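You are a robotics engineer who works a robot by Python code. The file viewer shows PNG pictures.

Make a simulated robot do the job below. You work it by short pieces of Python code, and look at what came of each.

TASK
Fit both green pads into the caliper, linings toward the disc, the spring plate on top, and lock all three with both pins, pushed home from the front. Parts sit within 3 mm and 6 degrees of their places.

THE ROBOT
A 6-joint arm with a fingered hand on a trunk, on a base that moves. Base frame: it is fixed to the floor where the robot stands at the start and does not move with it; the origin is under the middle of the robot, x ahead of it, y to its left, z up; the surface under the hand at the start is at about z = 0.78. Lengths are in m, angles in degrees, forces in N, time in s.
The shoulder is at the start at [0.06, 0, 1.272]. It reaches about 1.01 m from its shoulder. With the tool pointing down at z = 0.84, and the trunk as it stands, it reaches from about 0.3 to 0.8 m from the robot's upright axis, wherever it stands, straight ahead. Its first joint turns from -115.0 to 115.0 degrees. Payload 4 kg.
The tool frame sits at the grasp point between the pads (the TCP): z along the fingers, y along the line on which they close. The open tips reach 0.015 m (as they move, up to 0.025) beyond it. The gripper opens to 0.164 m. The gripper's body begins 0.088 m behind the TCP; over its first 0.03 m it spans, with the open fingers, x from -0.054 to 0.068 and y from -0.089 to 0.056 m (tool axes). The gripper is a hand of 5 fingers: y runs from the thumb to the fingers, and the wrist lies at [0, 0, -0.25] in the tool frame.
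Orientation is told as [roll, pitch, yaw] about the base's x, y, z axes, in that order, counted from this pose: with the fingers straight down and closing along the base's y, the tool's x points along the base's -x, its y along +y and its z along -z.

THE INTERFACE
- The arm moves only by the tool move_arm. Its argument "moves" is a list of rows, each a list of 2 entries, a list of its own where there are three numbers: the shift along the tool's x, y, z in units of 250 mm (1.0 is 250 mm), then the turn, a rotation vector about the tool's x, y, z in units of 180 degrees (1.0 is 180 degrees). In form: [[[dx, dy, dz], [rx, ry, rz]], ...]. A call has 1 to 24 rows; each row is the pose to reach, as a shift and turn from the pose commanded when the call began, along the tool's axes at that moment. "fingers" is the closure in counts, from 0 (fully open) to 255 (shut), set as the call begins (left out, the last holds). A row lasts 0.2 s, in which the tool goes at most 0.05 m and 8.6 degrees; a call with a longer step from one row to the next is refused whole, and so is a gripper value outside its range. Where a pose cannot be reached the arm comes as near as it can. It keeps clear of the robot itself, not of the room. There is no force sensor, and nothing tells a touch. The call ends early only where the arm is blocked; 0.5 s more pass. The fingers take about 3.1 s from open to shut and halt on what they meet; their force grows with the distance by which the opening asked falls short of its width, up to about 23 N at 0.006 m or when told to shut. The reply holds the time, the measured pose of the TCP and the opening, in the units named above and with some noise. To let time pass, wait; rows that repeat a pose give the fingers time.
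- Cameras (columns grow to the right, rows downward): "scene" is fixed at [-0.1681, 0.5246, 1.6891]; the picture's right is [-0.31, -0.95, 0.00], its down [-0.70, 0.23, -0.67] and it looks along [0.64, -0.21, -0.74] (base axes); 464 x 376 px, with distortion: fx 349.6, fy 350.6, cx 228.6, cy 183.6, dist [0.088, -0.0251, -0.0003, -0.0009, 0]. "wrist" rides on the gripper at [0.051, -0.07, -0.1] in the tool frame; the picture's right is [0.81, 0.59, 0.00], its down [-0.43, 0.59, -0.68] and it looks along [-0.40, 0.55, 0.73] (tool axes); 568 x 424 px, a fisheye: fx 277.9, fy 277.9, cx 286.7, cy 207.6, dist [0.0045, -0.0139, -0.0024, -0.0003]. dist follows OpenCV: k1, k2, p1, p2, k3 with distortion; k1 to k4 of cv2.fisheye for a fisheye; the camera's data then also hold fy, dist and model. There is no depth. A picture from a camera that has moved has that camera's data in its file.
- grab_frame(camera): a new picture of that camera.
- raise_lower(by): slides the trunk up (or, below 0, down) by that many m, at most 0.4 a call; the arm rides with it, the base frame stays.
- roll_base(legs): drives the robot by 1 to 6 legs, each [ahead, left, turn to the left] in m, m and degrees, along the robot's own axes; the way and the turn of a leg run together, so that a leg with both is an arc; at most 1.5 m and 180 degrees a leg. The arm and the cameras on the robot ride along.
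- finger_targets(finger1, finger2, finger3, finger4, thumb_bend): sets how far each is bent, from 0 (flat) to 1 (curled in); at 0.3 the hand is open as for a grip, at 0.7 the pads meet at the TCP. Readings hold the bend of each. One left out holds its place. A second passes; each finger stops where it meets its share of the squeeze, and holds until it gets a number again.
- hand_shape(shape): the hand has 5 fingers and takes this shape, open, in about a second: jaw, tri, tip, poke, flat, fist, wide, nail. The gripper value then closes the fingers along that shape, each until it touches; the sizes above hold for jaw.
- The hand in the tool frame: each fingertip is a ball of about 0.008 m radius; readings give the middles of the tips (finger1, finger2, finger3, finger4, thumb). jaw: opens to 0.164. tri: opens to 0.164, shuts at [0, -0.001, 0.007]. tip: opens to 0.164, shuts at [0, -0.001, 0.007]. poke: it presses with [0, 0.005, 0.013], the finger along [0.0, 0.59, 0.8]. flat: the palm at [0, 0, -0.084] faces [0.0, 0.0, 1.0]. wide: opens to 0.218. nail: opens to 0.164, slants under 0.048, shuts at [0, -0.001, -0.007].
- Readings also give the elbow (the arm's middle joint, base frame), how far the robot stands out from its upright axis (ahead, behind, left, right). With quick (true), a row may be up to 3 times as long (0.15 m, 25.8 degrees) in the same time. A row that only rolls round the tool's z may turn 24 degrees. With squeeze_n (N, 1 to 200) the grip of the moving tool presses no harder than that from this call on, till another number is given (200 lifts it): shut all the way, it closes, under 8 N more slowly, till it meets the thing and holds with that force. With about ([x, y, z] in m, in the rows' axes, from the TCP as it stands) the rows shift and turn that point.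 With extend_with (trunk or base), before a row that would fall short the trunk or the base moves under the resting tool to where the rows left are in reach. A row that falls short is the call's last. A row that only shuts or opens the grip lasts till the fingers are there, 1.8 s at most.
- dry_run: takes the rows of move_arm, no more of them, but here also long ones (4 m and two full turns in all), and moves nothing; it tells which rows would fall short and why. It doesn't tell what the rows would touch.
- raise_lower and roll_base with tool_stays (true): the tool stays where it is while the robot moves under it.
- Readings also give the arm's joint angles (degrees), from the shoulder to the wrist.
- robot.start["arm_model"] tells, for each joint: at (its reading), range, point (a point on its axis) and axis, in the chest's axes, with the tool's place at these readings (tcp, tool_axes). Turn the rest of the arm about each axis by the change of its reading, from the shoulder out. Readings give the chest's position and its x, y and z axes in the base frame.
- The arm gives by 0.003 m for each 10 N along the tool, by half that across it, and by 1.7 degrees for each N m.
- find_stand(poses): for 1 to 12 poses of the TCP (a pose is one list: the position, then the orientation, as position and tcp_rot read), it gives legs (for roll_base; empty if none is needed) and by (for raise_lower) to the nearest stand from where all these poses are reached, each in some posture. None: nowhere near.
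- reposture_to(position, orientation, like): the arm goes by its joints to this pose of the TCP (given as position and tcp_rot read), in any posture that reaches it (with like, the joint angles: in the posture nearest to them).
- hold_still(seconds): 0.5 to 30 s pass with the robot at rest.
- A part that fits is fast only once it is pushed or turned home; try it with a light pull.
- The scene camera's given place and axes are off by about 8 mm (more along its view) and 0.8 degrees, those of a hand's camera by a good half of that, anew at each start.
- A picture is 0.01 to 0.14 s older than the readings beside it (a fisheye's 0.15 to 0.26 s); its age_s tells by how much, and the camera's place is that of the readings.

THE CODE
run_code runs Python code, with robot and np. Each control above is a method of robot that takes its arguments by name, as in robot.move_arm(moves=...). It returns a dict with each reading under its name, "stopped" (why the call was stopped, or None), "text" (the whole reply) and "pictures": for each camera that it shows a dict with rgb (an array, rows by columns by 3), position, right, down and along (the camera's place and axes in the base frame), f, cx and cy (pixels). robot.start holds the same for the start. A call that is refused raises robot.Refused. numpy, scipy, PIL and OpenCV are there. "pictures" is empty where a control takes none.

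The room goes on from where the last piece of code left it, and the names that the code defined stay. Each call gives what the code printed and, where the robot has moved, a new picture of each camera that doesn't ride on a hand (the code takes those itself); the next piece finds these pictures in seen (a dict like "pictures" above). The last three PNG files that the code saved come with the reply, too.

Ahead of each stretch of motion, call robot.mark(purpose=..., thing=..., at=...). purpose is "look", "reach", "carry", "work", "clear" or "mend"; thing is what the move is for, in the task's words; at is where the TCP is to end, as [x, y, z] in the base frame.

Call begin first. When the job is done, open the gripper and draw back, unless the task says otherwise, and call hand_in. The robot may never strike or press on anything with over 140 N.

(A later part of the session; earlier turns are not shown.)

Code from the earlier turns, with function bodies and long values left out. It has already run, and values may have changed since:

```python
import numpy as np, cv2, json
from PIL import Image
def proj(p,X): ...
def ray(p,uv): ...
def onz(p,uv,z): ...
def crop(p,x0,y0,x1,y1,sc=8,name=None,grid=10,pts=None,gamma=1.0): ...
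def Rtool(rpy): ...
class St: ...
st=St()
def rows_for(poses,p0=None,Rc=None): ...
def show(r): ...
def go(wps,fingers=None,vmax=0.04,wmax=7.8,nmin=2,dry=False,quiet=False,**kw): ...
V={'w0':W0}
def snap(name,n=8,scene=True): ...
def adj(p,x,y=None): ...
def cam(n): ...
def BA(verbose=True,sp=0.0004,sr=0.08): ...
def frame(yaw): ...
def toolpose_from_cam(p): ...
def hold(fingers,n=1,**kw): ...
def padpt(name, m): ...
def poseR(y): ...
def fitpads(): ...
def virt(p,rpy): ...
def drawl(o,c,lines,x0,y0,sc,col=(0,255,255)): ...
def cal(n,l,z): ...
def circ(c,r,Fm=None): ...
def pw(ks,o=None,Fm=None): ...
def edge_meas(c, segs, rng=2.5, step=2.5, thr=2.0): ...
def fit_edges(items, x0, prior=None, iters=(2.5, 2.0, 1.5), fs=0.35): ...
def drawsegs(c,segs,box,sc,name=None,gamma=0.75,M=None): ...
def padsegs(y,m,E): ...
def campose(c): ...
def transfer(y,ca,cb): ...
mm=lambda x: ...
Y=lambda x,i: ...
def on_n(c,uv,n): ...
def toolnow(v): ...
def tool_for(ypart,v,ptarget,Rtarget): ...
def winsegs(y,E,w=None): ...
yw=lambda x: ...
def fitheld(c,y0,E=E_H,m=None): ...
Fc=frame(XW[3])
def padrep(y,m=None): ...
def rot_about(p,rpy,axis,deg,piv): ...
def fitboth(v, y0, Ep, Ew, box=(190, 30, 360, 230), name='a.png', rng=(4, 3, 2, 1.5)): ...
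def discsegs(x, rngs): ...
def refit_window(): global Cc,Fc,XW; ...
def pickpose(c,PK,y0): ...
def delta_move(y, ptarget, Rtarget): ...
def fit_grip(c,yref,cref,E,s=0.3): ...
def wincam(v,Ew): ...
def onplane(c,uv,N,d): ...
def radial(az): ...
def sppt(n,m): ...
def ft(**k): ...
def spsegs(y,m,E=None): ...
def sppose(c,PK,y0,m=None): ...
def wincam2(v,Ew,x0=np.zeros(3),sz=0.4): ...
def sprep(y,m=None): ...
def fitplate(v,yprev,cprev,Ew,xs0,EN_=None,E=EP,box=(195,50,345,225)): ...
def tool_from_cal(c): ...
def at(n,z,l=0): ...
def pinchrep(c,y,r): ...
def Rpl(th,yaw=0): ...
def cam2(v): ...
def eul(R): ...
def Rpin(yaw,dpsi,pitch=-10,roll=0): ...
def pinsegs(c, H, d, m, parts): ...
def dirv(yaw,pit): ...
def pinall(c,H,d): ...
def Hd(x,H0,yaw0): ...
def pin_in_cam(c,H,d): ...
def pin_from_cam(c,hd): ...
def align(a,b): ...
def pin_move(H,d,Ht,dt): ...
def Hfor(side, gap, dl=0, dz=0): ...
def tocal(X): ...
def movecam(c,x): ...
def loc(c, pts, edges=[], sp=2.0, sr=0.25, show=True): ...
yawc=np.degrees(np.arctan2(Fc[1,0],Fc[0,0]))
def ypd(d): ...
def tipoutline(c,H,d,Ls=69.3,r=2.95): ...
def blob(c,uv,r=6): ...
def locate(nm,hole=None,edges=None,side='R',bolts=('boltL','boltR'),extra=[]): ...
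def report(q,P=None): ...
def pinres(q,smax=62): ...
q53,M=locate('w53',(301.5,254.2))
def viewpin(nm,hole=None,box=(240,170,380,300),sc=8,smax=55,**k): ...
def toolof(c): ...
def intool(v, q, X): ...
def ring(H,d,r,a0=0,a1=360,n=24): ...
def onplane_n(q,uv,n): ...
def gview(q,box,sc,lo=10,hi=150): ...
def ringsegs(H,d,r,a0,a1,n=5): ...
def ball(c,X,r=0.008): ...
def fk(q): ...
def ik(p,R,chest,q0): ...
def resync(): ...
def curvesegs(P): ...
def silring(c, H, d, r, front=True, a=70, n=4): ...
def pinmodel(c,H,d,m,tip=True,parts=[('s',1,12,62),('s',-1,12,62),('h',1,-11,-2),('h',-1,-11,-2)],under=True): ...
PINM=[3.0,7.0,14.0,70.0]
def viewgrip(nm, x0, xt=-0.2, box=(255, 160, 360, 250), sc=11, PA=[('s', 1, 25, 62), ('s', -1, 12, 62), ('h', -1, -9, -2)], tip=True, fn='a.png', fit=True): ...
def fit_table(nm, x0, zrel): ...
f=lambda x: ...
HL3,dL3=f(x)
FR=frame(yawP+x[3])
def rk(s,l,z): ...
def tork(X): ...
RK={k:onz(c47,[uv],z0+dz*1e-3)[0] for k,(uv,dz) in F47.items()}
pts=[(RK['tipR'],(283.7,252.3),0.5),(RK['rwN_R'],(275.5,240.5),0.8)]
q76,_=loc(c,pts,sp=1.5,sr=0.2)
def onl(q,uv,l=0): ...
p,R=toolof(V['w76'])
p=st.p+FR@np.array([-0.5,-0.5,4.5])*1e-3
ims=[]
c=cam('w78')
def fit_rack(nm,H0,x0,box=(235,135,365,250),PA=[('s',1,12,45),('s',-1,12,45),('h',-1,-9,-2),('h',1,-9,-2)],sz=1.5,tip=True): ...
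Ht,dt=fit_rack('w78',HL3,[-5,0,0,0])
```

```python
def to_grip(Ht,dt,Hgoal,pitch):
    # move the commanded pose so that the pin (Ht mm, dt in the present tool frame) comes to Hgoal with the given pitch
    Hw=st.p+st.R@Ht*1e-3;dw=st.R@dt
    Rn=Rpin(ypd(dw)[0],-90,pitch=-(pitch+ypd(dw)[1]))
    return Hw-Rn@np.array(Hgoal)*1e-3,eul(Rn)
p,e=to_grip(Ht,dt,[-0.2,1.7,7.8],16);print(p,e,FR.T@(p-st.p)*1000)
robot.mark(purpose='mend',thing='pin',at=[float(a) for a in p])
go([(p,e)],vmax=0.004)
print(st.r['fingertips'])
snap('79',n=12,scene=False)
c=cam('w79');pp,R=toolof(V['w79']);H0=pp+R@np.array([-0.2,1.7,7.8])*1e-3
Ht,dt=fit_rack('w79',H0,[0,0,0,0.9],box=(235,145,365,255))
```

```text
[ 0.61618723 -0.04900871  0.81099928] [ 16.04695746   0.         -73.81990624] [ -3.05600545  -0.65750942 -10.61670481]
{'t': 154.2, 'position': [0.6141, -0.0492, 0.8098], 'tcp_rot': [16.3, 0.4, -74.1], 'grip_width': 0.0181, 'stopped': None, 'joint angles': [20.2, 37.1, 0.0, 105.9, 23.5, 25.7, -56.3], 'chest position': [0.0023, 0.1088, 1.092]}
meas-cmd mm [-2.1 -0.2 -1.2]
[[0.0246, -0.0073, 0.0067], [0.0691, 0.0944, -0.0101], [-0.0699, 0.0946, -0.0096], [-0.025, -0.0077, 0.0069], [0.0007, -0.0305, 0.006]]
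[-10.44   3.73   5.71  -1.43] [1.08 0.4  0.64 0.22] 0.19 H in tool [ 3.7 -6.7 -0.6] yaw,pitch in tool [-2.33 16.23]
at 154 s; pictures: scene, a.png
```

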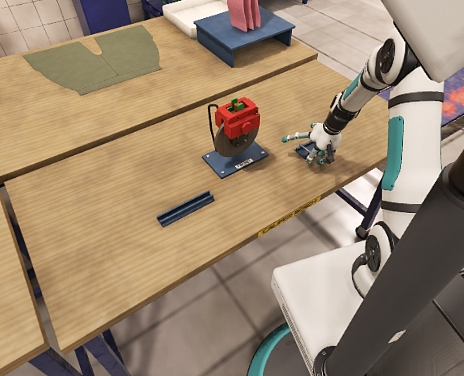

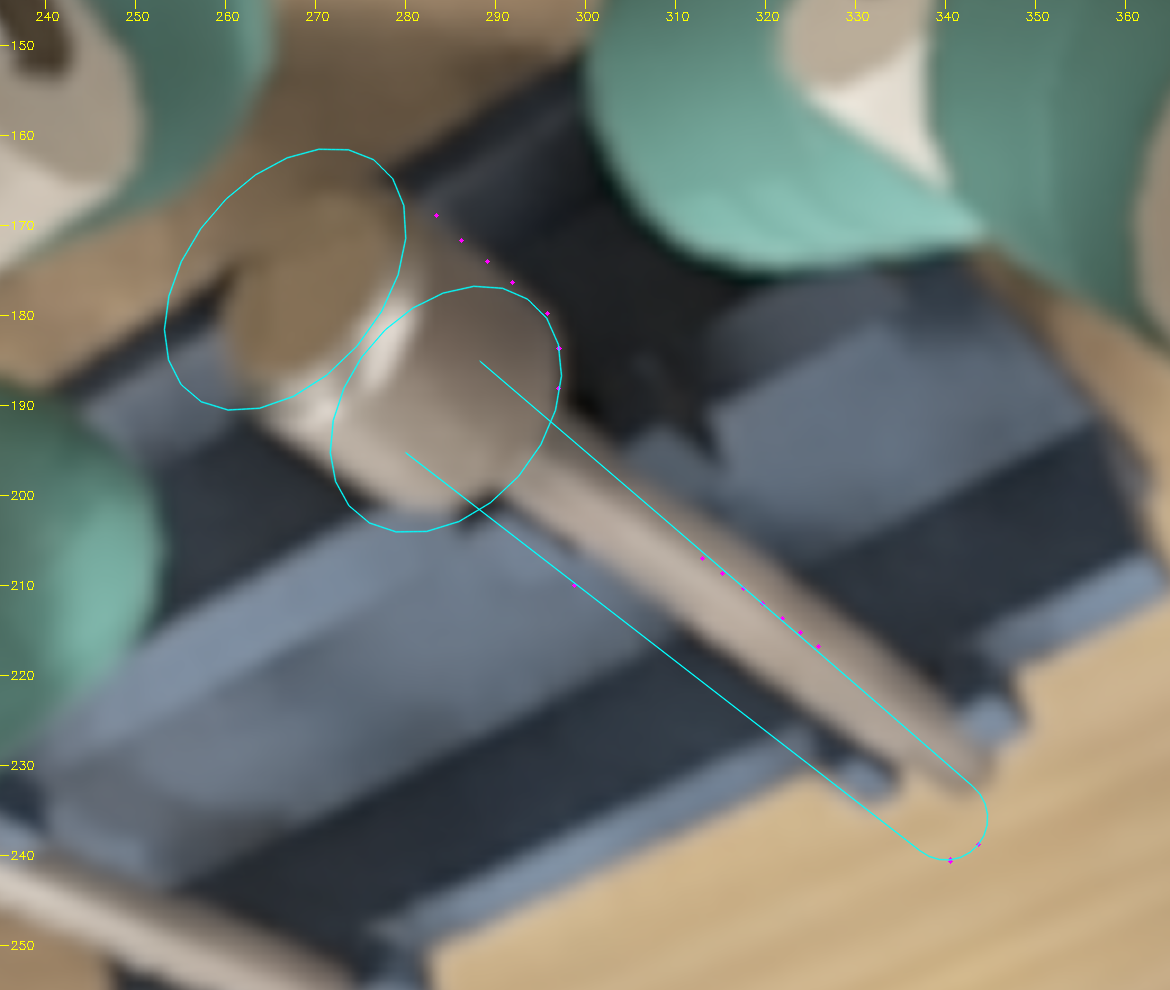

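```python
c=cam('w79')
best=[]
for dz in (-3,-1.5,0,1.5):
    T=onz(c,[(341.6,229.3)],H0[2]+dz*1e-3)[0];Hh=onz(c,[(286.3,189.7)],H0[2]+dz*1e-3)[0]
    print(dz,round(np.linalg.norm(T-Hh)*1000,1),round(ypd((T-Hh)/np.linalg.norm(T-Hh))[0],2),intool('w79',c,Hh).round(1))
Hh=onz(c,[(286.3,189.7)],H0[2]-0.0015)[0]
Ht,dt=fit_rack('w79',Hh,[0,0,0,0.9],box=(235,145,365,255),sz=3)
# rack features as a second measure
pts=[(RK['tipR'],(284,259.5),0.8),(RK['rwNL'],(361.5,206.3),0.7),(RK['rwFL'],(366,211),0.8),(RK['rwN_R'],(275,248.3),0.8),(RK['fwNL'],(331.5,172.5),2)]
crop(c,240,160,380,275,8,'b.png',gamma=0.6,pts=proj(c,np.array(list(RK.values()))))
```

```text
-3 65.7 17.02 [-0.8  1.1 10.8]
-1.5 64.5 17.02 [ 0.2 -0.1  8.8]
0 63.4 17.02 [ 1.1 -1.4  6.9]
1.5 62.2 17.02 [ 2.  -2.7  5. ]
[ 1.05 -0.82 -1.63  1.59] [0.92 0.36 0.6  0.17] 0.17 H in tool [-0.7  0.4 10.7] yaw,pitch in tool [ 0.81 16.27]
at 154 s; pictures: a.png, b.png
```

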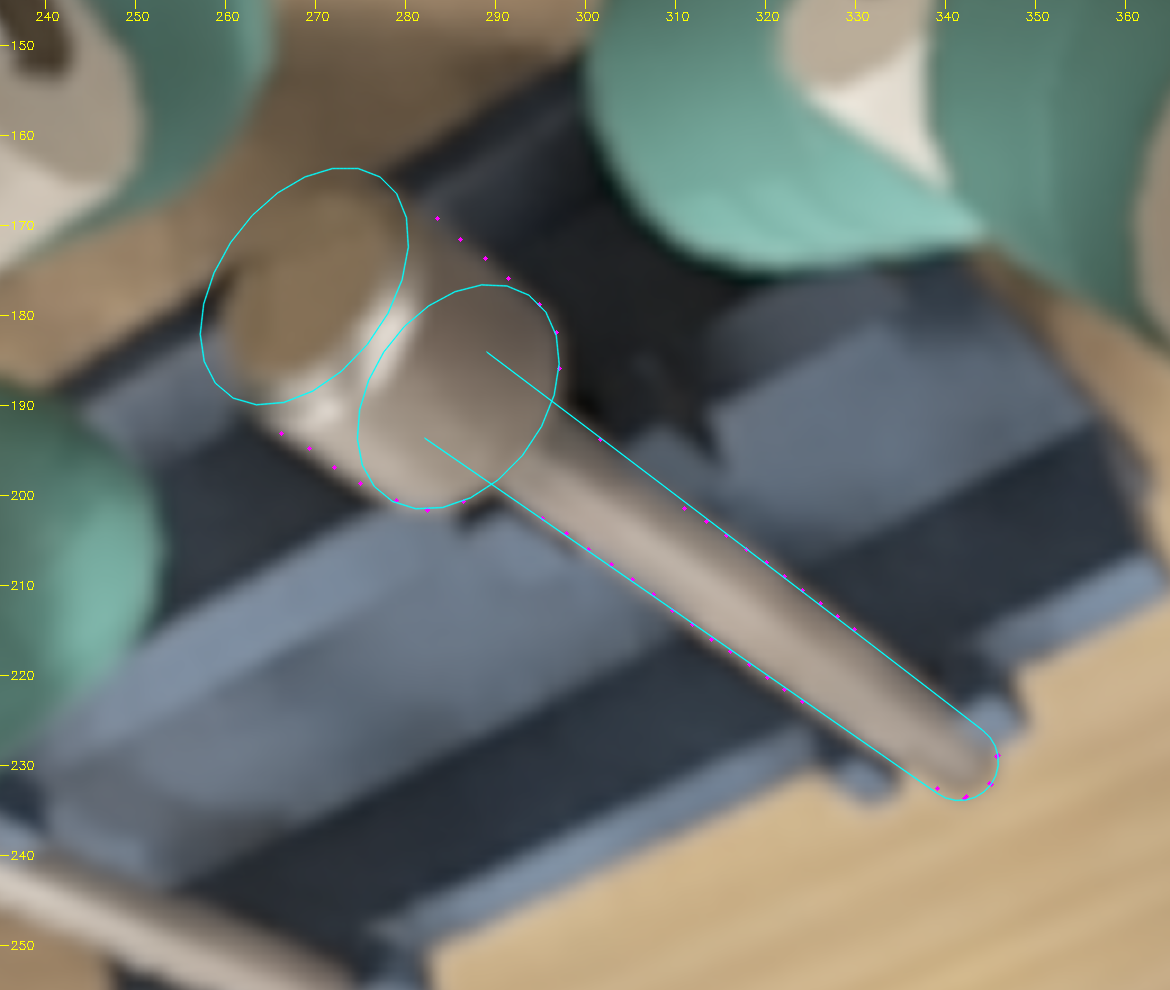

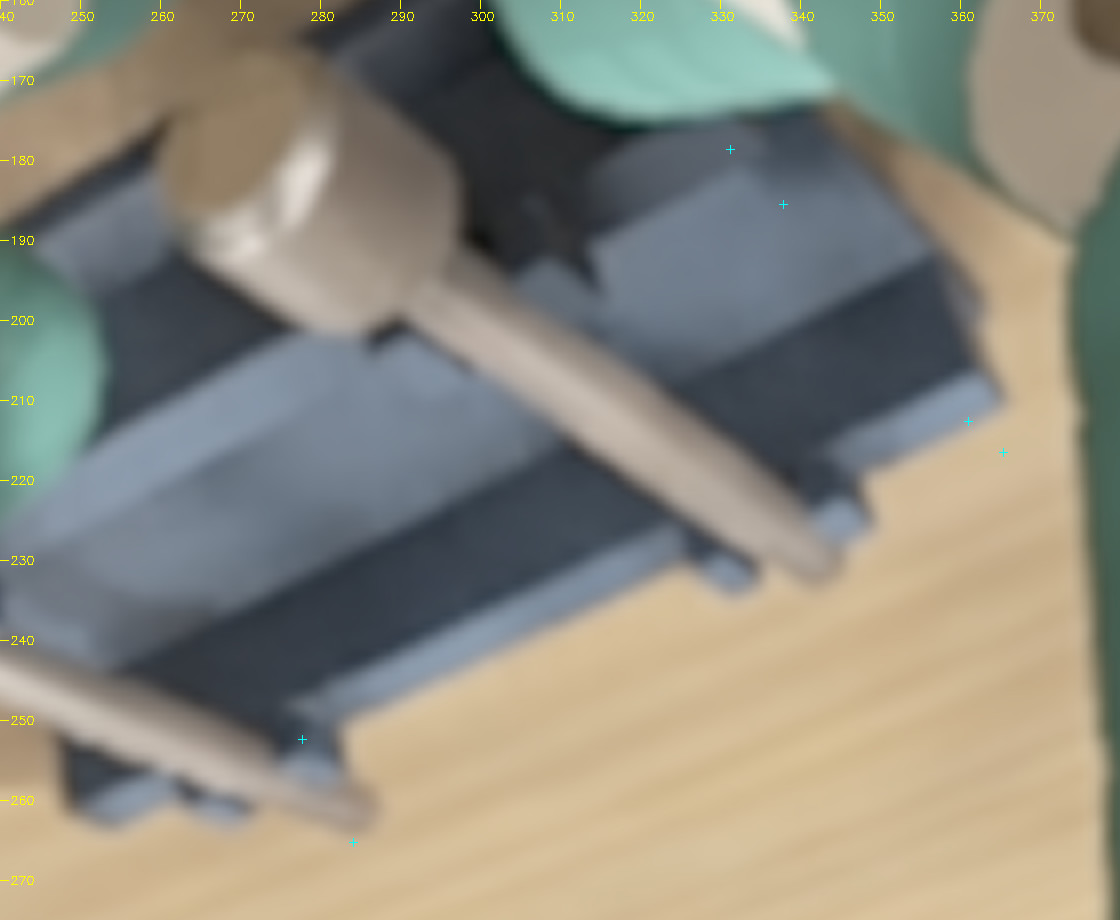

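```python
p,e=to_grip(Ht,dt,[-0.2,1.7,7.8],16.2);print(p,e,FR.T@(p-st.p)*1000)
go([(p,e)],vmax=0.002)
print(st.r['fingertips'])
snap('80',n=12,scene=False)
c=cam('w80');pp,R=toolof(V['w80']);H0=pp+R@np.array([-0.2,1.7,7.8])*1e-3
o=crop(c,235,145,365,255,9,gamma=0.7);dd=R@np.array([0,np.cos(np.radians(16.2)),np.sin(np.radians(16.2))]);drawl(o,c,[tipoutline(c,H0,dd,70,3),ring(H0,dd,7),ring(H0-dd*0.014,dd,7)],235,145,9);Image.fromarray(o).save('b.png')
Ht,dt=fit_rack('w80',H0,[0,0,0,1.5],box=(235,145,365,255),sz=3)
```

```text
[ 0.61592011 -0.04965381  0.8078775 ] [ 15.97576013   0.         -73.04168052] [-0.4261286  -0.55310062 -3.12177875]
{'t': 154.8, 'position': [0.6146, -0.0487, 0.8073], 'tcp_rot': [16.2, 0.5, -73.4], 'grip_width': 0.0181, 'stopped': None, 'joint angles': [20.3, 37.5, 0.0, 105.6, 23.7, 25.9, -57.2], 'chest position': [0.0022, 0.1088, 1.092]}
meas-cmd mm [-1.3  1.  -0.6]
[[0.0246, -0.0073, 0.0067], [0.0691, 0.0944, -0.0101], [-0.0699, 0.0946, -0.0096], [-0.025, -0.0077, 0.0069], [0.0007, -0.0305, 0.006]]
[-0.35 -0.05  1.39  1.27] [0.91 0.34 0.55 0.16] 0.13 H in tool [-0.2  1.8  6.4] yaw,pitch in tool [-0.16 16.05]
at 155 s; pictures: scene, b.png, a.png
```

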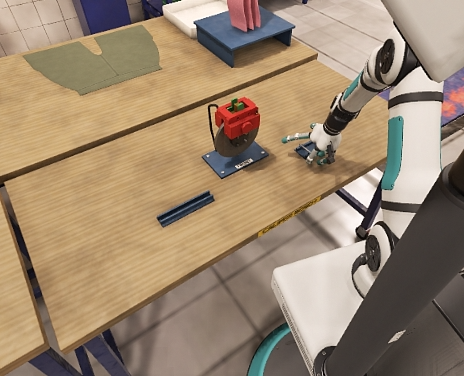

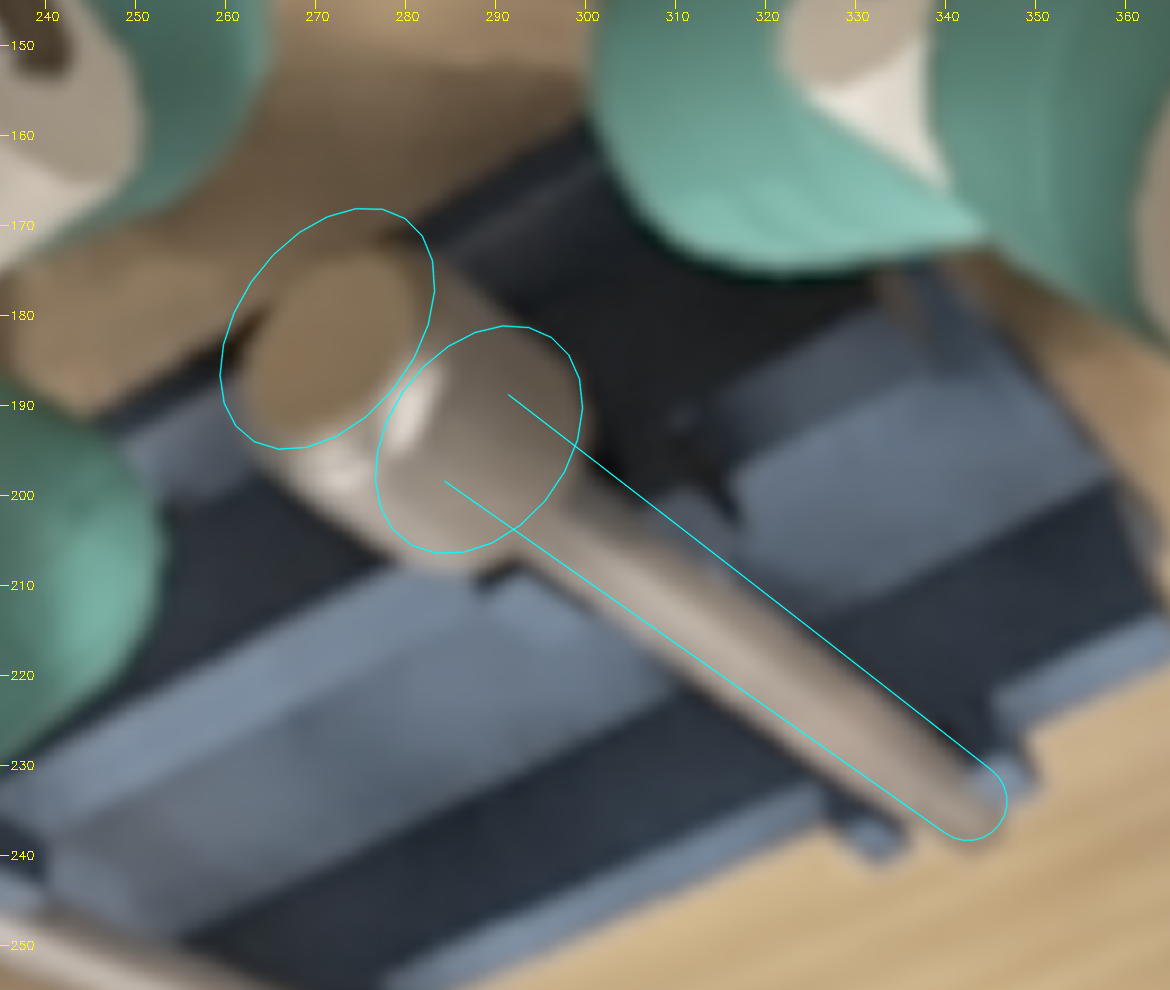

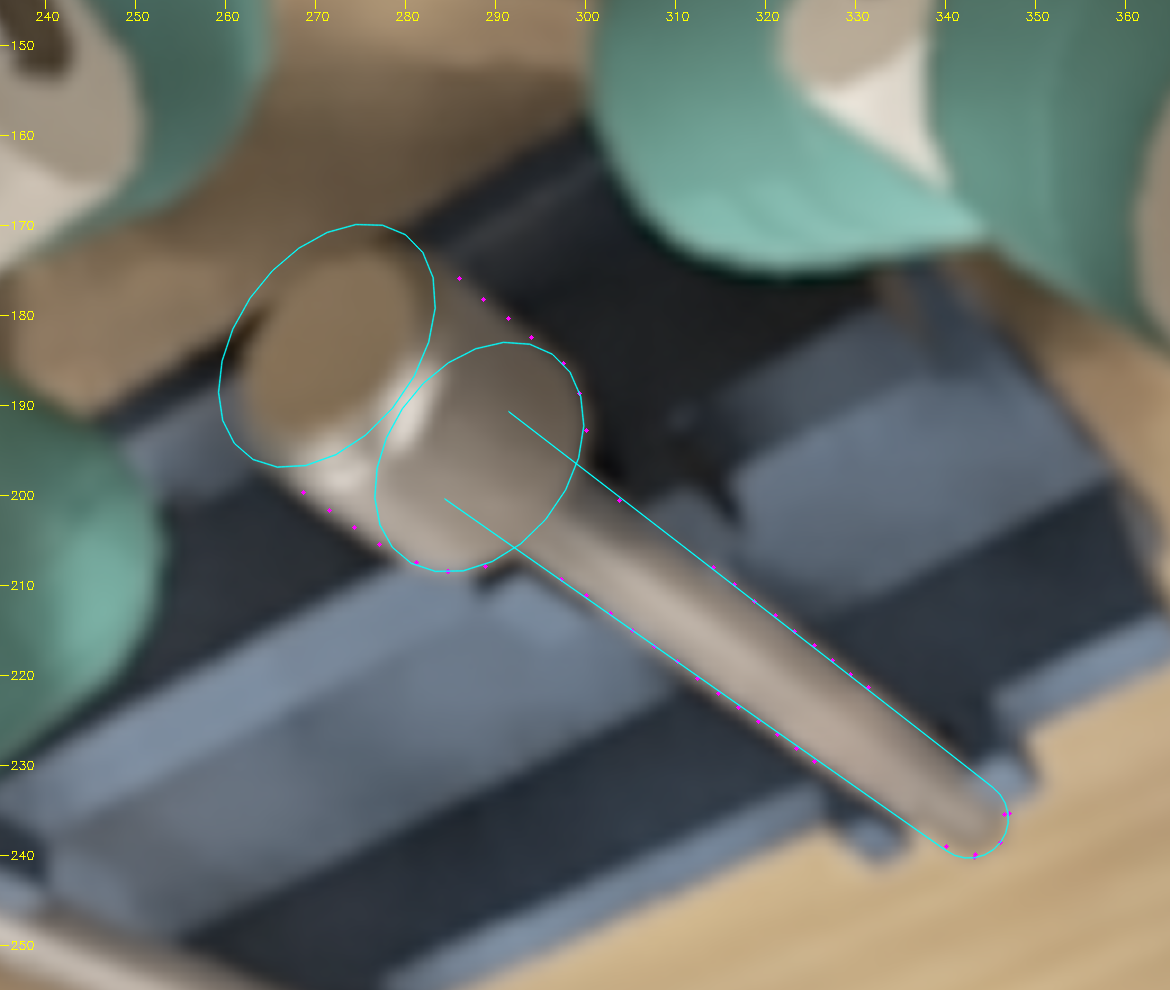

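```python
ft(finger1=0.70,finger4=0.70,thumb_bend=0.625)
ft(thumb_bend=0.66)
snap('81',n=12,scene=False)
x81,P81=viewgrip('w81',[3.5,7.5,0,15],xt=-0.2,box=(235,145,365,255),sc=9,PA=[('s',1,25,62),('s',-1,12,62)],tip=7,fit=False)
```

```text
{'t': 156.1, 'position': [0.6147, -0.0489, 0.8074], 'tcp_rot': [16.2, 0.5, -73.3], 'grip_width': 0.0098, 'stopped': None, 'joint angles': [20.3, 37.5, 0.0, 105.6, 23.7, 25.9, -57.3], 'chest position': [0.0021, 0.1089, 1.092]}
[[0.0134, -0.0035, 0.009], [0.0691, 0.0944, -0.0101], [-0.0699, 0.0946, -0.0096], [-0.0131, -0.0032, 0.0086], [-0.0001, -0.0235, 0.0063]] [0.66, 0.04, 0.04, 0.66, 0.61]
{'t': 157.0, 'position': [0.6147, -0.0489, 0.8076], 'tcp_rot': [16.2, 0.5, -73.3], 'grip_width': 0.0031, 'stopped': None, 'joint angles': [20.3, 37.5, 0.0, 105.6, 23.7, 25.9, -57.3], 'chest position': [0.0021, 0.1089, 1.092]}
[[0.0122, -0.0031, 0.0087], [0.0691, 0.0944, -0.0101], [-0.0699, 0.0946, -0.0096], [-0.0136, -0.0036, 0.0101], [-0.0001, -0.0158, 0.0056]] [0.66, 0.04, 0.04, 0.65, 0.65]
at 157 s; pictures: scene, a.png
```

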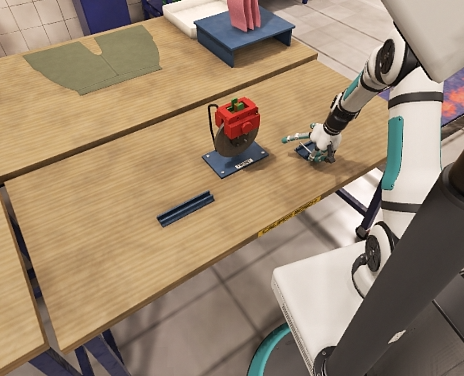

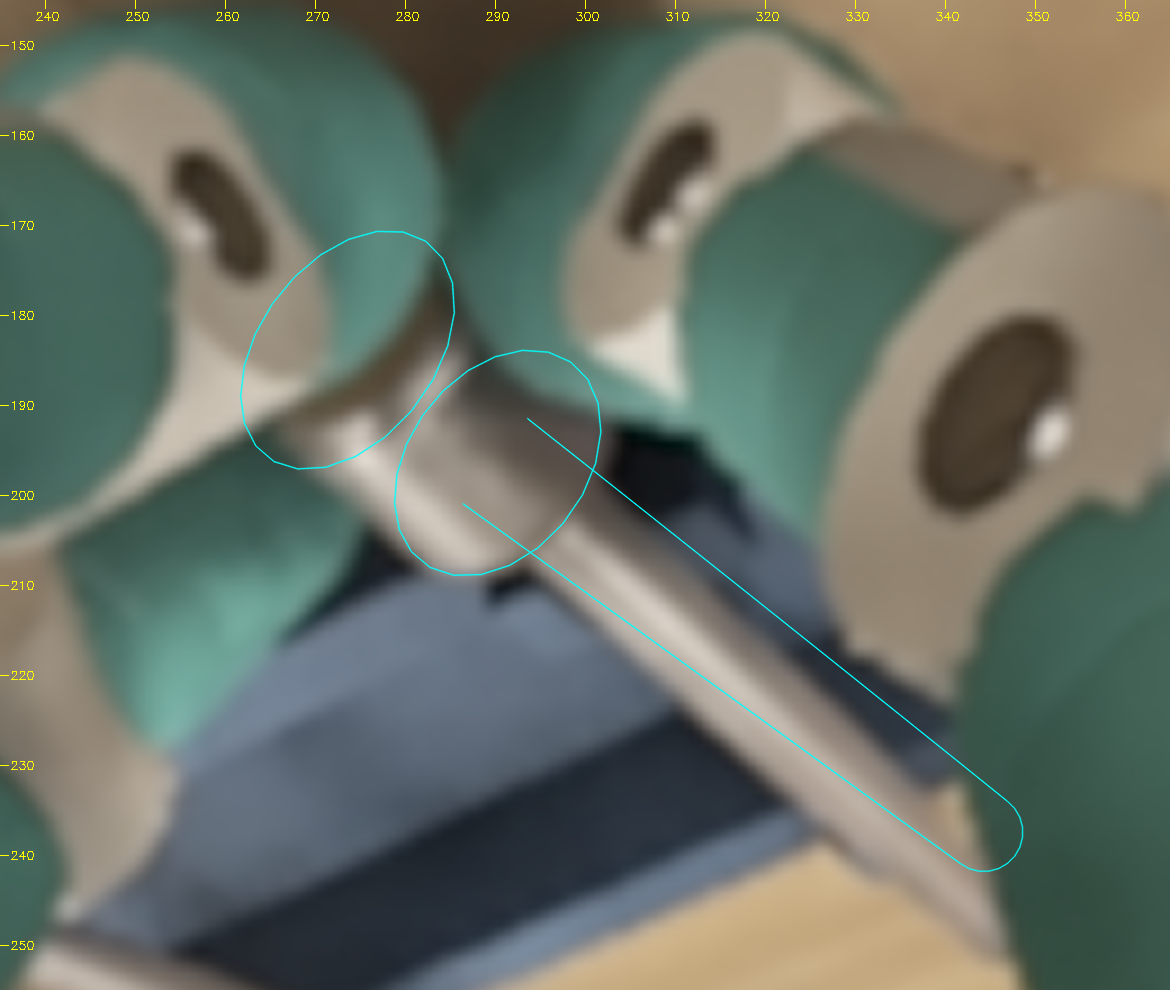

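```python
x81,P81=viewgrip('w81',[4,7.6,0,8.5],xt=-0.5,box=(235,145,365,260),sc=9,PA=[('s',1,12,40),('s',-1,12,62)],tip=False,fn='b.png')
robot.mark(purpose='carry',thing='pin',at=[float(a) for a in cal(-115,20.8,-3)])
p=st.p+FR@np.array([-3,0,40])*1e-3
go([(st.p+[0,0,0.012],st.rpy),(p,st.rpy)],vmax=0.014);print(st.r['fingertips'],st.r['bend'])
snap('82',n=12,scene=True)
x82,P82=viewgrip('w82',x81,xt=-0.5,box=(235,145,365,260),sc=9,PA=[('s',1,12,40),('s',-1,12,62)],tip=False,fit=False)
```

```text
pin in tool: y,z,yaw,pitch [ 4.76  8.36 -0.23  7.39] [0.54 0.36 1.74 3.  ] 0.22
{'t': 158.2, 'position': [0.6129, -0.0496, 0.8469], 'tcp_rot': [16.2, 0.5, -73.3], 'grip_width': 0.0031, 'stopped': None, 'joint angles': [20.5, 32.6, 0.0, 106.5, 20.9, 29.6, -54.4], 'chest position': [0.0021, 0.1089, 1.092]}
meas-cmd mm [-0.1  0.8 -1. ]
[[0.0122, -0.0031, 0.0087], [0.0691, 0.0944, -0.0101], [-0.0699, 0.0946, -0.0096], [-0.0136, -0.0036, 0.0101], [-0.0001, -0.0158, 0.0056]] [0.66, 0.04, 0.04, 0.65, 0.65]
at 158 s; pictures: scene, b.png, a.png
```

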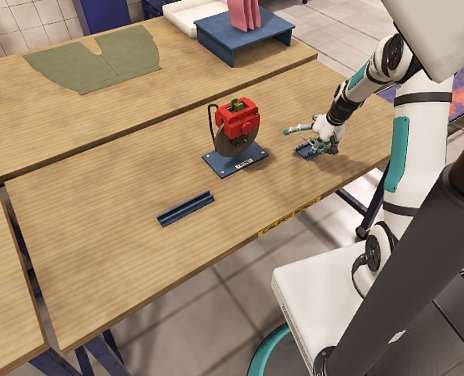

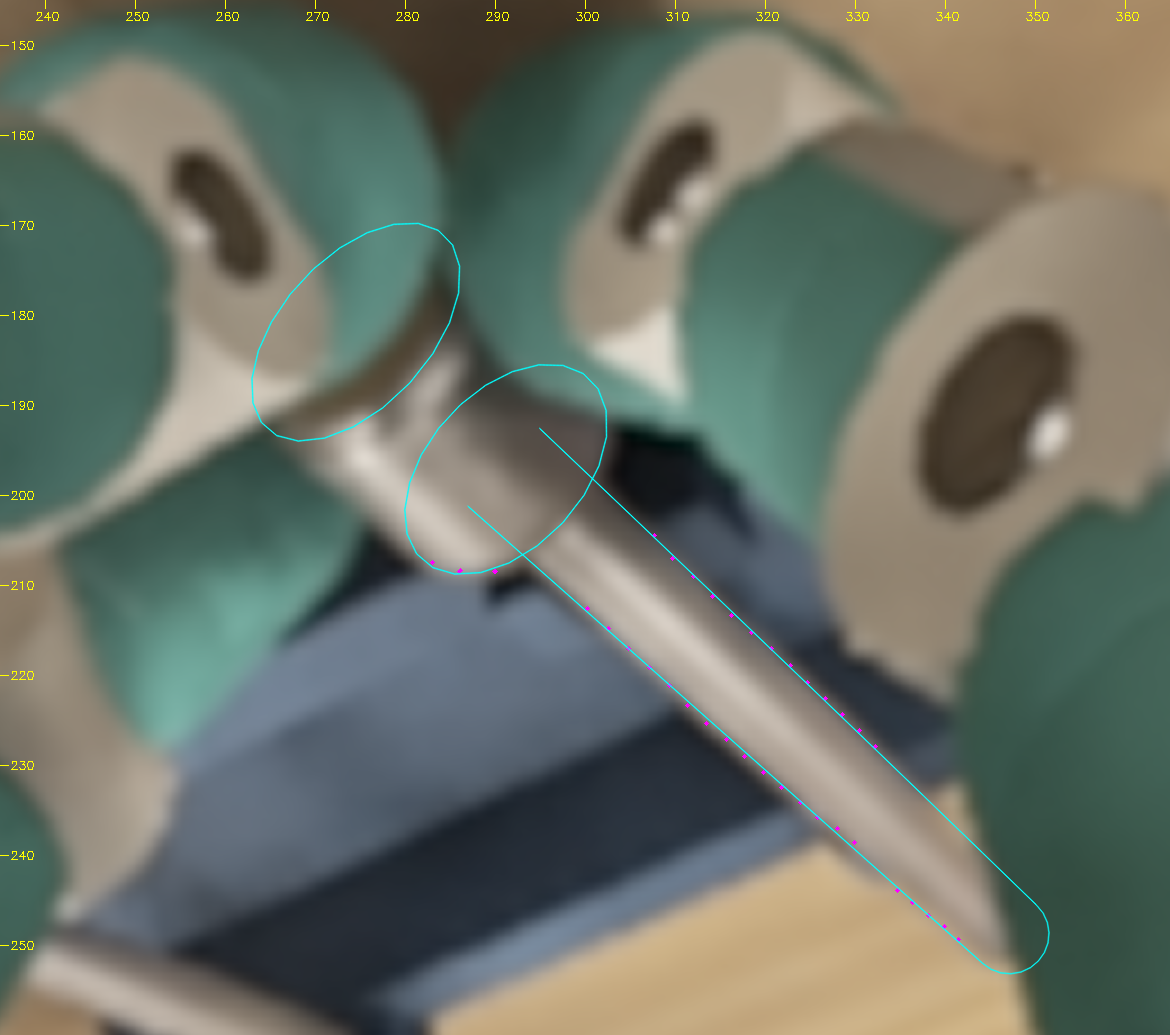

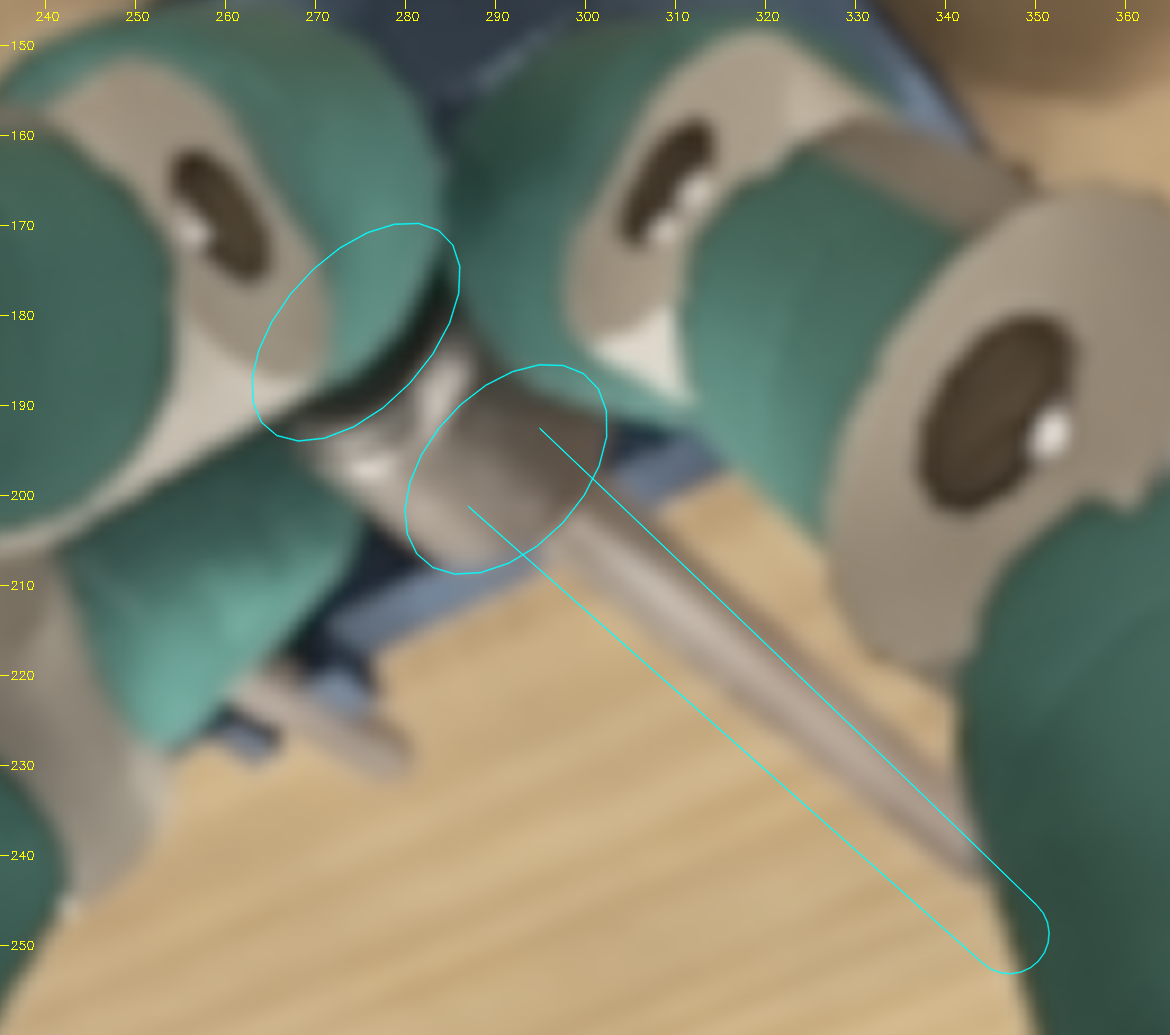

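```python
def fitgrip(nm,x0,xt=-0.5,yaw=-0.3,syaw=0.5,tip=5,box=(255,165,365,260),fn='a.png',PA=[('s',1,12,40),('s',-1,12,60)],sc=10,its=(2.5,1.5,1.2)):
    c=cam(nm);p,R=toolof(V[nm])
    def f(x): return p+R@np.array([xt,x[0],x[1]])*1e-3,R@np.array([np.sin(np.radians(x[2]))*np.cos(np.radians(x[3])),np.cos(np.radians(x[2]))*np.cos(np.radians(x[3])),np.sin(np.radians(x[3]))])
    def S(x):
        H,d=f(x);s=pinsegs(c,H,d,PINM,PA);P=silring(c,H,d,7,True,90,8)
        if proj(c,[P[0]])[0,1]<proj(c,[P[-1]])[0,1]:P=P[::-1]
        s+=curvesegs(P[:3])+curvesegs(P[-3:-1])
        if tip:
            T=tipoutline(c,H,d,70,3)[1:-1]
            if proj(c,[T[0]])[0,1]<proj(c,[T[-1]])[0,1]:T=T[::-1]
            s+=curvesegs(T[:tip:2])
        return s
    x,sd,e,M=fit_edges([(c,S)],x0,prior=lambda x:np.r_[(x-x0)/10,(x[2]-yaw)/syaw*0.5],iters=its);print('pin in tool: y,z,yaw,pitch',x.round(2),sd.round(2),round(e,2))
    H,d=f(x);o=drawsegs(c,[],box,sc,M=M[0]);drawl(o,c,[tipoutline(c,H,d,70,3),ring(H,d,7),ring(H-d*0.014,d,7)],box[0],box[1],sc);Image.fromarray(o).save(fn)
    return x,pin_in_cam(c,H,d)
x82,PINC=fitgrip('w82',np.array([4.6,8.7,-0.3,12.7]),fn='b.png',tip=3)
def pin_cmd(x,xt=-0.5):
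    a,b=np.radians(x[2:4]);return st.p+st.R@np.array([xt,x[0],x[1]])*1e-3,st.R@np.array([np.sin(a)*np.cos(b),np.cos(a)*np.cos(b),np.sin(b)])
Hh,dh=pin_cmd(x82)
pT,eT=pin_move(Hh,dh,Hfor('L',12,0.5,2.5),dirv(yawc,1.0));print(pT,eT)
W=[([0.60,-0.02,0.95],eT),(pT+Fc@np.array([-30,-90,12])*1e-3,eT),(pT+Fc@np.array([-18,-10,5])*1e-3,eT),(pT,eT)]
t=robot.dry_run(moves=rows_for([(a,Rtool(b)) for a,b in W]))['text'];print(t)
if t.startswith('every') and abs(x82[3]-12.7)<1.5:
    go(W,vmax=0.03);print(st.r['fingertips'])
    snap('83',n=12)
    x83,PINC=fitgrip('w83',x82,fn='c.png',tip=3)
    q83=viewpin('w83')
```

```text
pin in tool: y,z,yaw,pitch [ 3.7   8.82 -0.67 13.7 ] [0.46 0.25 0.54 0.74] 0.09
[0.58998438 0.19721325 1.00359786] [ 14.70367871   0.04748509 -74.20044614]
every row is in reach
fingertips at the last pose, as now bent (base frame): [[0.586, 0.207, 0.994], [0.657, 0.286, 1.038], [0.695, 0.153, 1.037], [0.592, 0.183, 0.993], [0.576, 0.192, 0.994]]
{'t': 162.0, 'position': [0.5889, 0.1961, 1.0044], 'tcp_rot': [14.8, 0.4, -74.1], 'grip_width': 0.003, 'stopped': None, 'joint angles': [-8.2, 11.7, 0.0, 110.6, 3.5, 43.1, -9.8], 'chest position': [0.0008, 0.1086, 1.0915]}
meas-cmd mm [-1.1 -1.1  0.8]
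[[0.0122, -0.0031, 0.0087], [0.0691, 0.0944, -0.0101], [-0.0699, 0.0946, -0.0096], [-0.0136, -0.0036, 0.0101], [-0.0001, -0.0158, 0.0056]]
pin in tool: y,z,yaw,pitch [ 4.6   9.21 -0.28 14.43] [0.56 0.33 0.42 0.59] 0.12
loc [-0.32 -0.16  3.09 -0.07  0.07  0.13] sd [0.95 1.1  0.51 0.15 0.17 0.2 ] [array([-0.4, -0.2]), array([ 0.2, -0. ])]
head [-115.5   21.    -9.8] tip [-46.2  21.5  -9.7] yaw/pitch [0.42 0.09]
[('s', 1, 14, 26)] [-0.4 -0.3 -0.3 -0.3 -0.3]
[('s', -1, 12, 55)] [0.1 0.1 0.1 0.1 0.2 0.  0.1 0.  0.2 0.2 0.1 0.  0.  0.1 0.  0.2 0.1]
[('h', -1, -9, -1)] [-2.1 -1.3 -0.1  0. ]
at 162 s; pictures: scene, b.png, c.png, a.png
```

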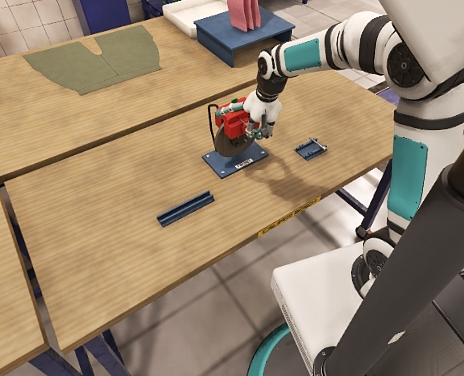

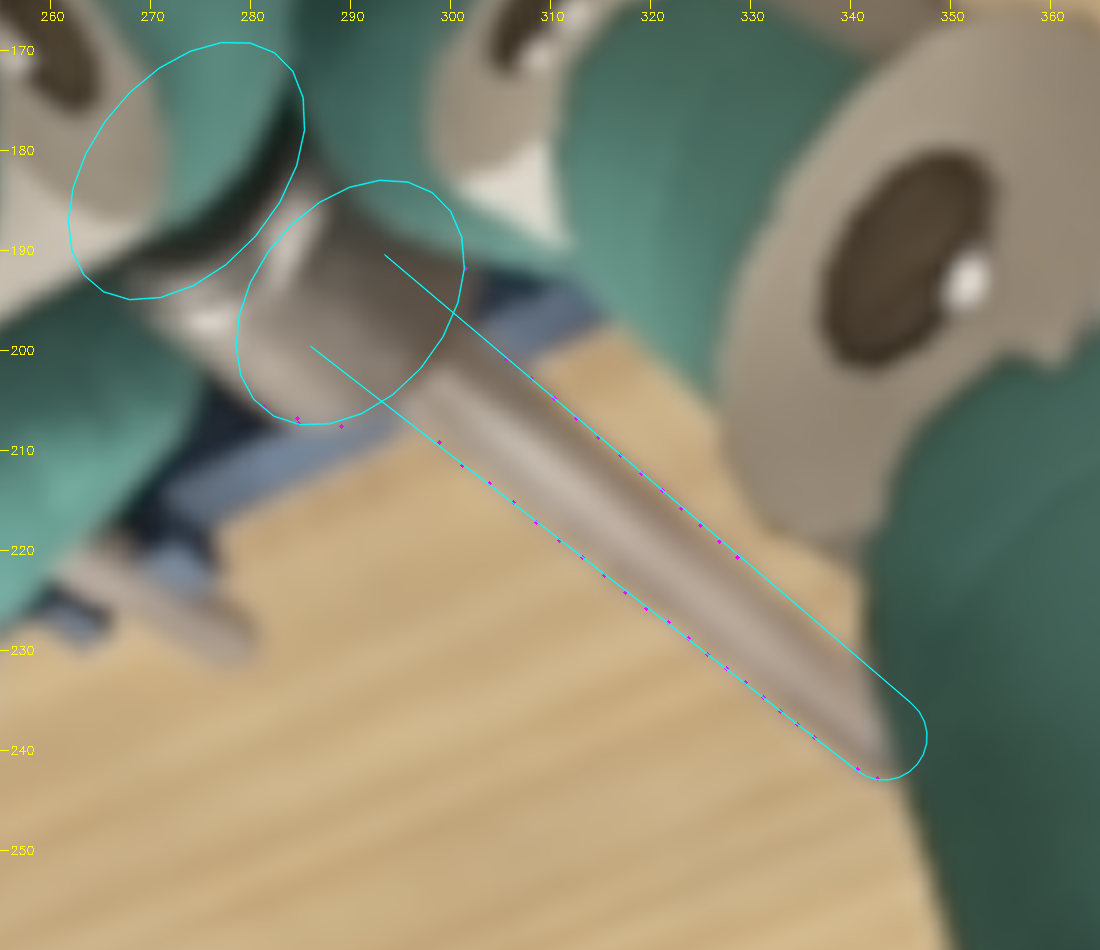

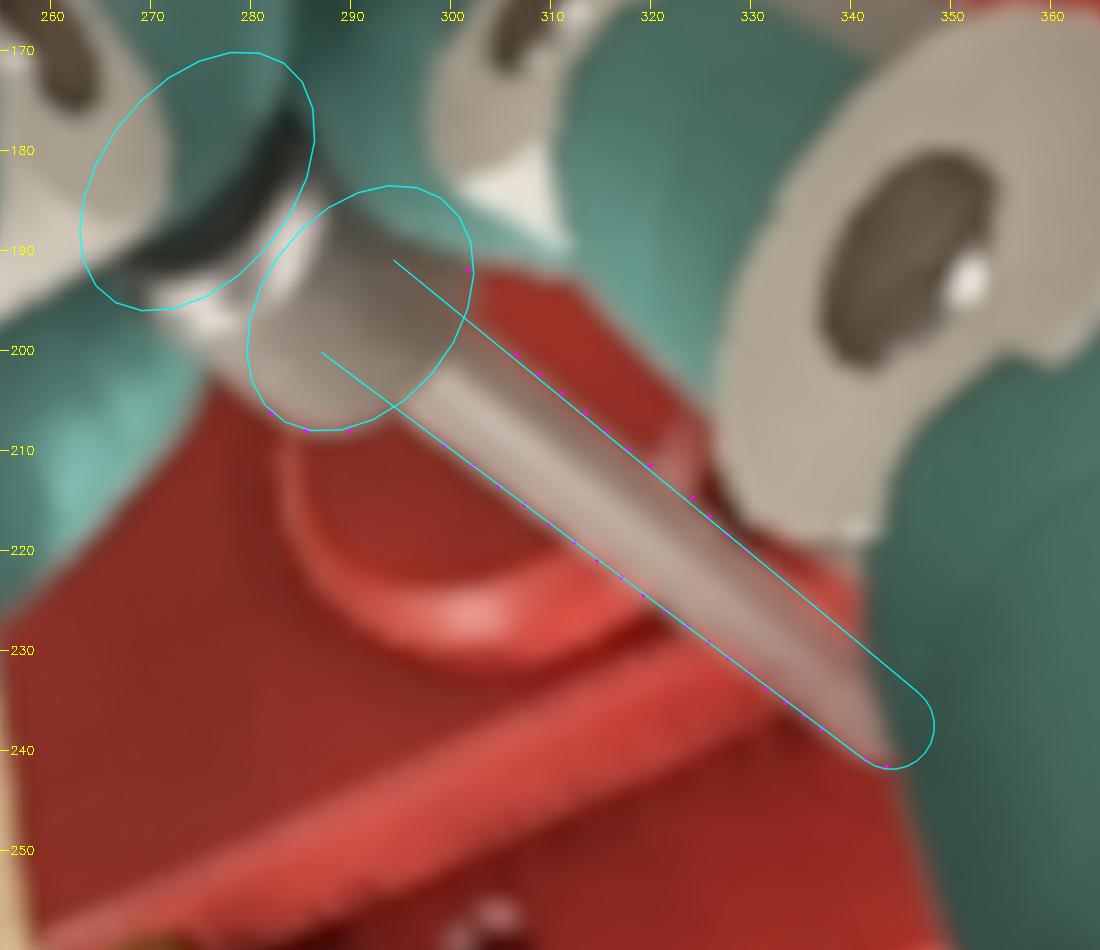

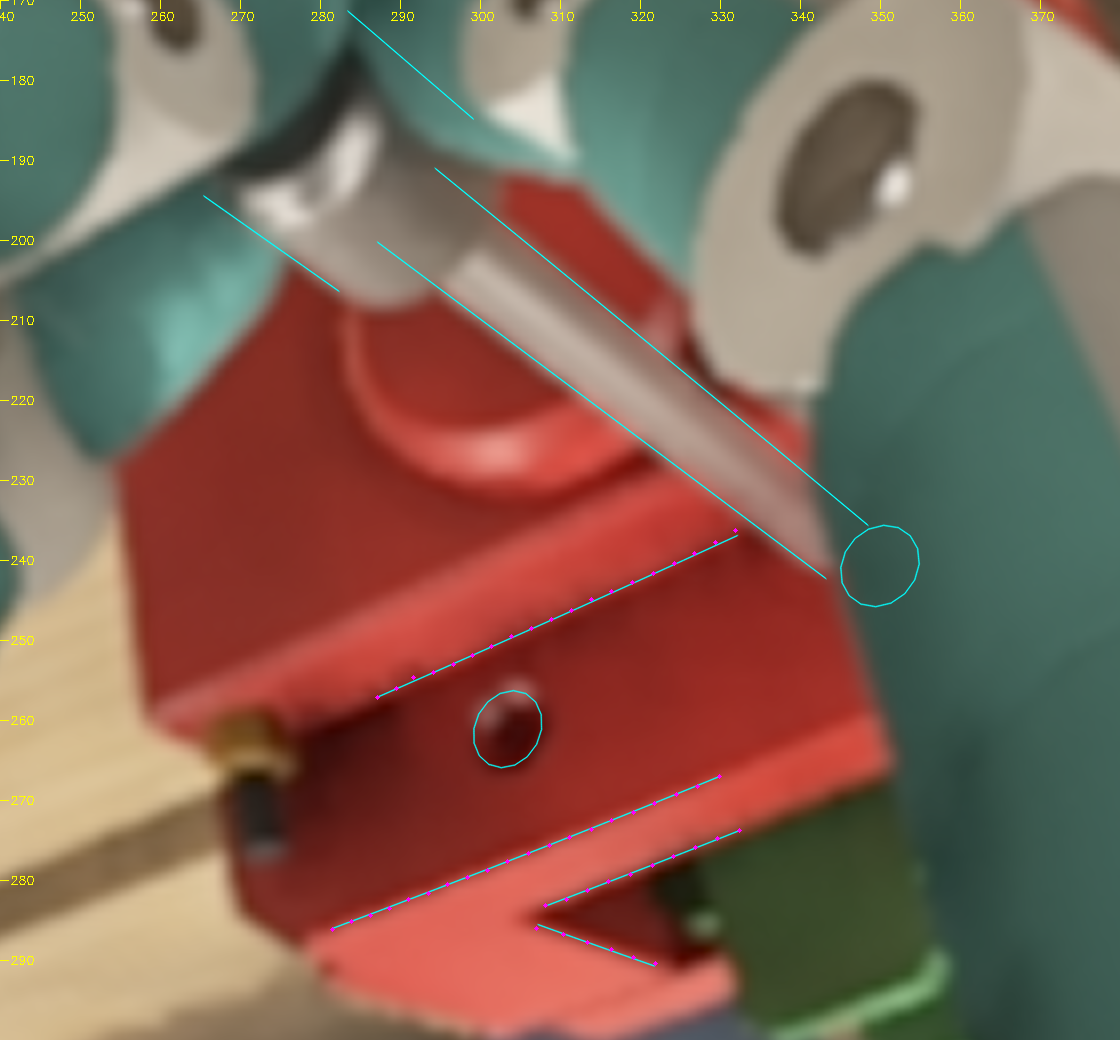

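```python
for xt in (-1.0,-0.5,0):
    x,P=fitgrip('w53',np.array([4.8-xt*2-1,13.2-xt*2.5-1.2,-0.5,17]),xt=xt,fn='b.png',tip=3)
    H,d=pin_from_cam(q53,P);print(xt,'w53 tip centre',tocal(H+d*0.067).round(1))
    x,P=fitgrip('w83',x83+np.array([-(xt+0.5)*2,-(xt+0.5)*2.5,0,0]),xt=xt,fn='c.png',tip=3)
    H,d=pin_from_cam(q83,P);print(xt,'w83 tip centre',tocal(H+d*0.067).round(1),tocal(H).round(1))
print('truth w53 about: n -39.7, l 18.0, z -15.3')
print(tocal(campose(q83)[0]))
Image.fromarray(np.hstack([gview(q,(328,222,352,246),18) for q in (q53,q83)])).save('a.png')
```

```text
pin in tool: y,z,yaw,pitch [ 5.5  14.34 -0.3  17.52] [0.44 0.31 0.42 0.57] 0.12
-1.0 w53 tip centre [-39.2  18.1 -15.9]
pin in tool: y,z,yaw,pitch [ 5.5  10.22 -0.21 14.33] [0.55 0.34 0.43 0.59] 0.11
-1.0 w83 tip centre [-47.4  21.1 -10.4] [-114.4   20.5  -10.6]
pin in tool: y,z,yaw,pitch [ 4.44 13.11 -0.31 17.66] [0.39 0.28 0.42 0.56] 0.07
-0.5 w53 tip centre [-40.6  18.6 -15.2]
pin in tool: y,z,yaw,pitch [ 4.63  9.19 -0.28 14.46] [0.57 0.33 0.42 0.58] 0.1
-0.5 w83 tip centre [-48.5  21.5  -9.7] [-115.5   21.    -9.8]
pin in tool: y,z,yaw,pitch [ 3.49 11.97 -0.35 17.77] [0.4  0.28 0.42 0.57] 0.09
0 w53 tip centre [-41.8  19.1 -14.6]
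pin in tool: y,z,yaw,pitch [ 3.77  8.18 -0.35 14.55] [0.56 0.32 0.43 0.6 ] 0.11
0 w83 tip centre [-49.6  21.9  -9.1] [-116.6   21.5   -9. ]
truth w53 about: n -39.7, l 18.0, z -15.3
[-216.81758408   71.89258269   76.35282652]
at 162 s; pictures: b.png, c.png, a.png
```

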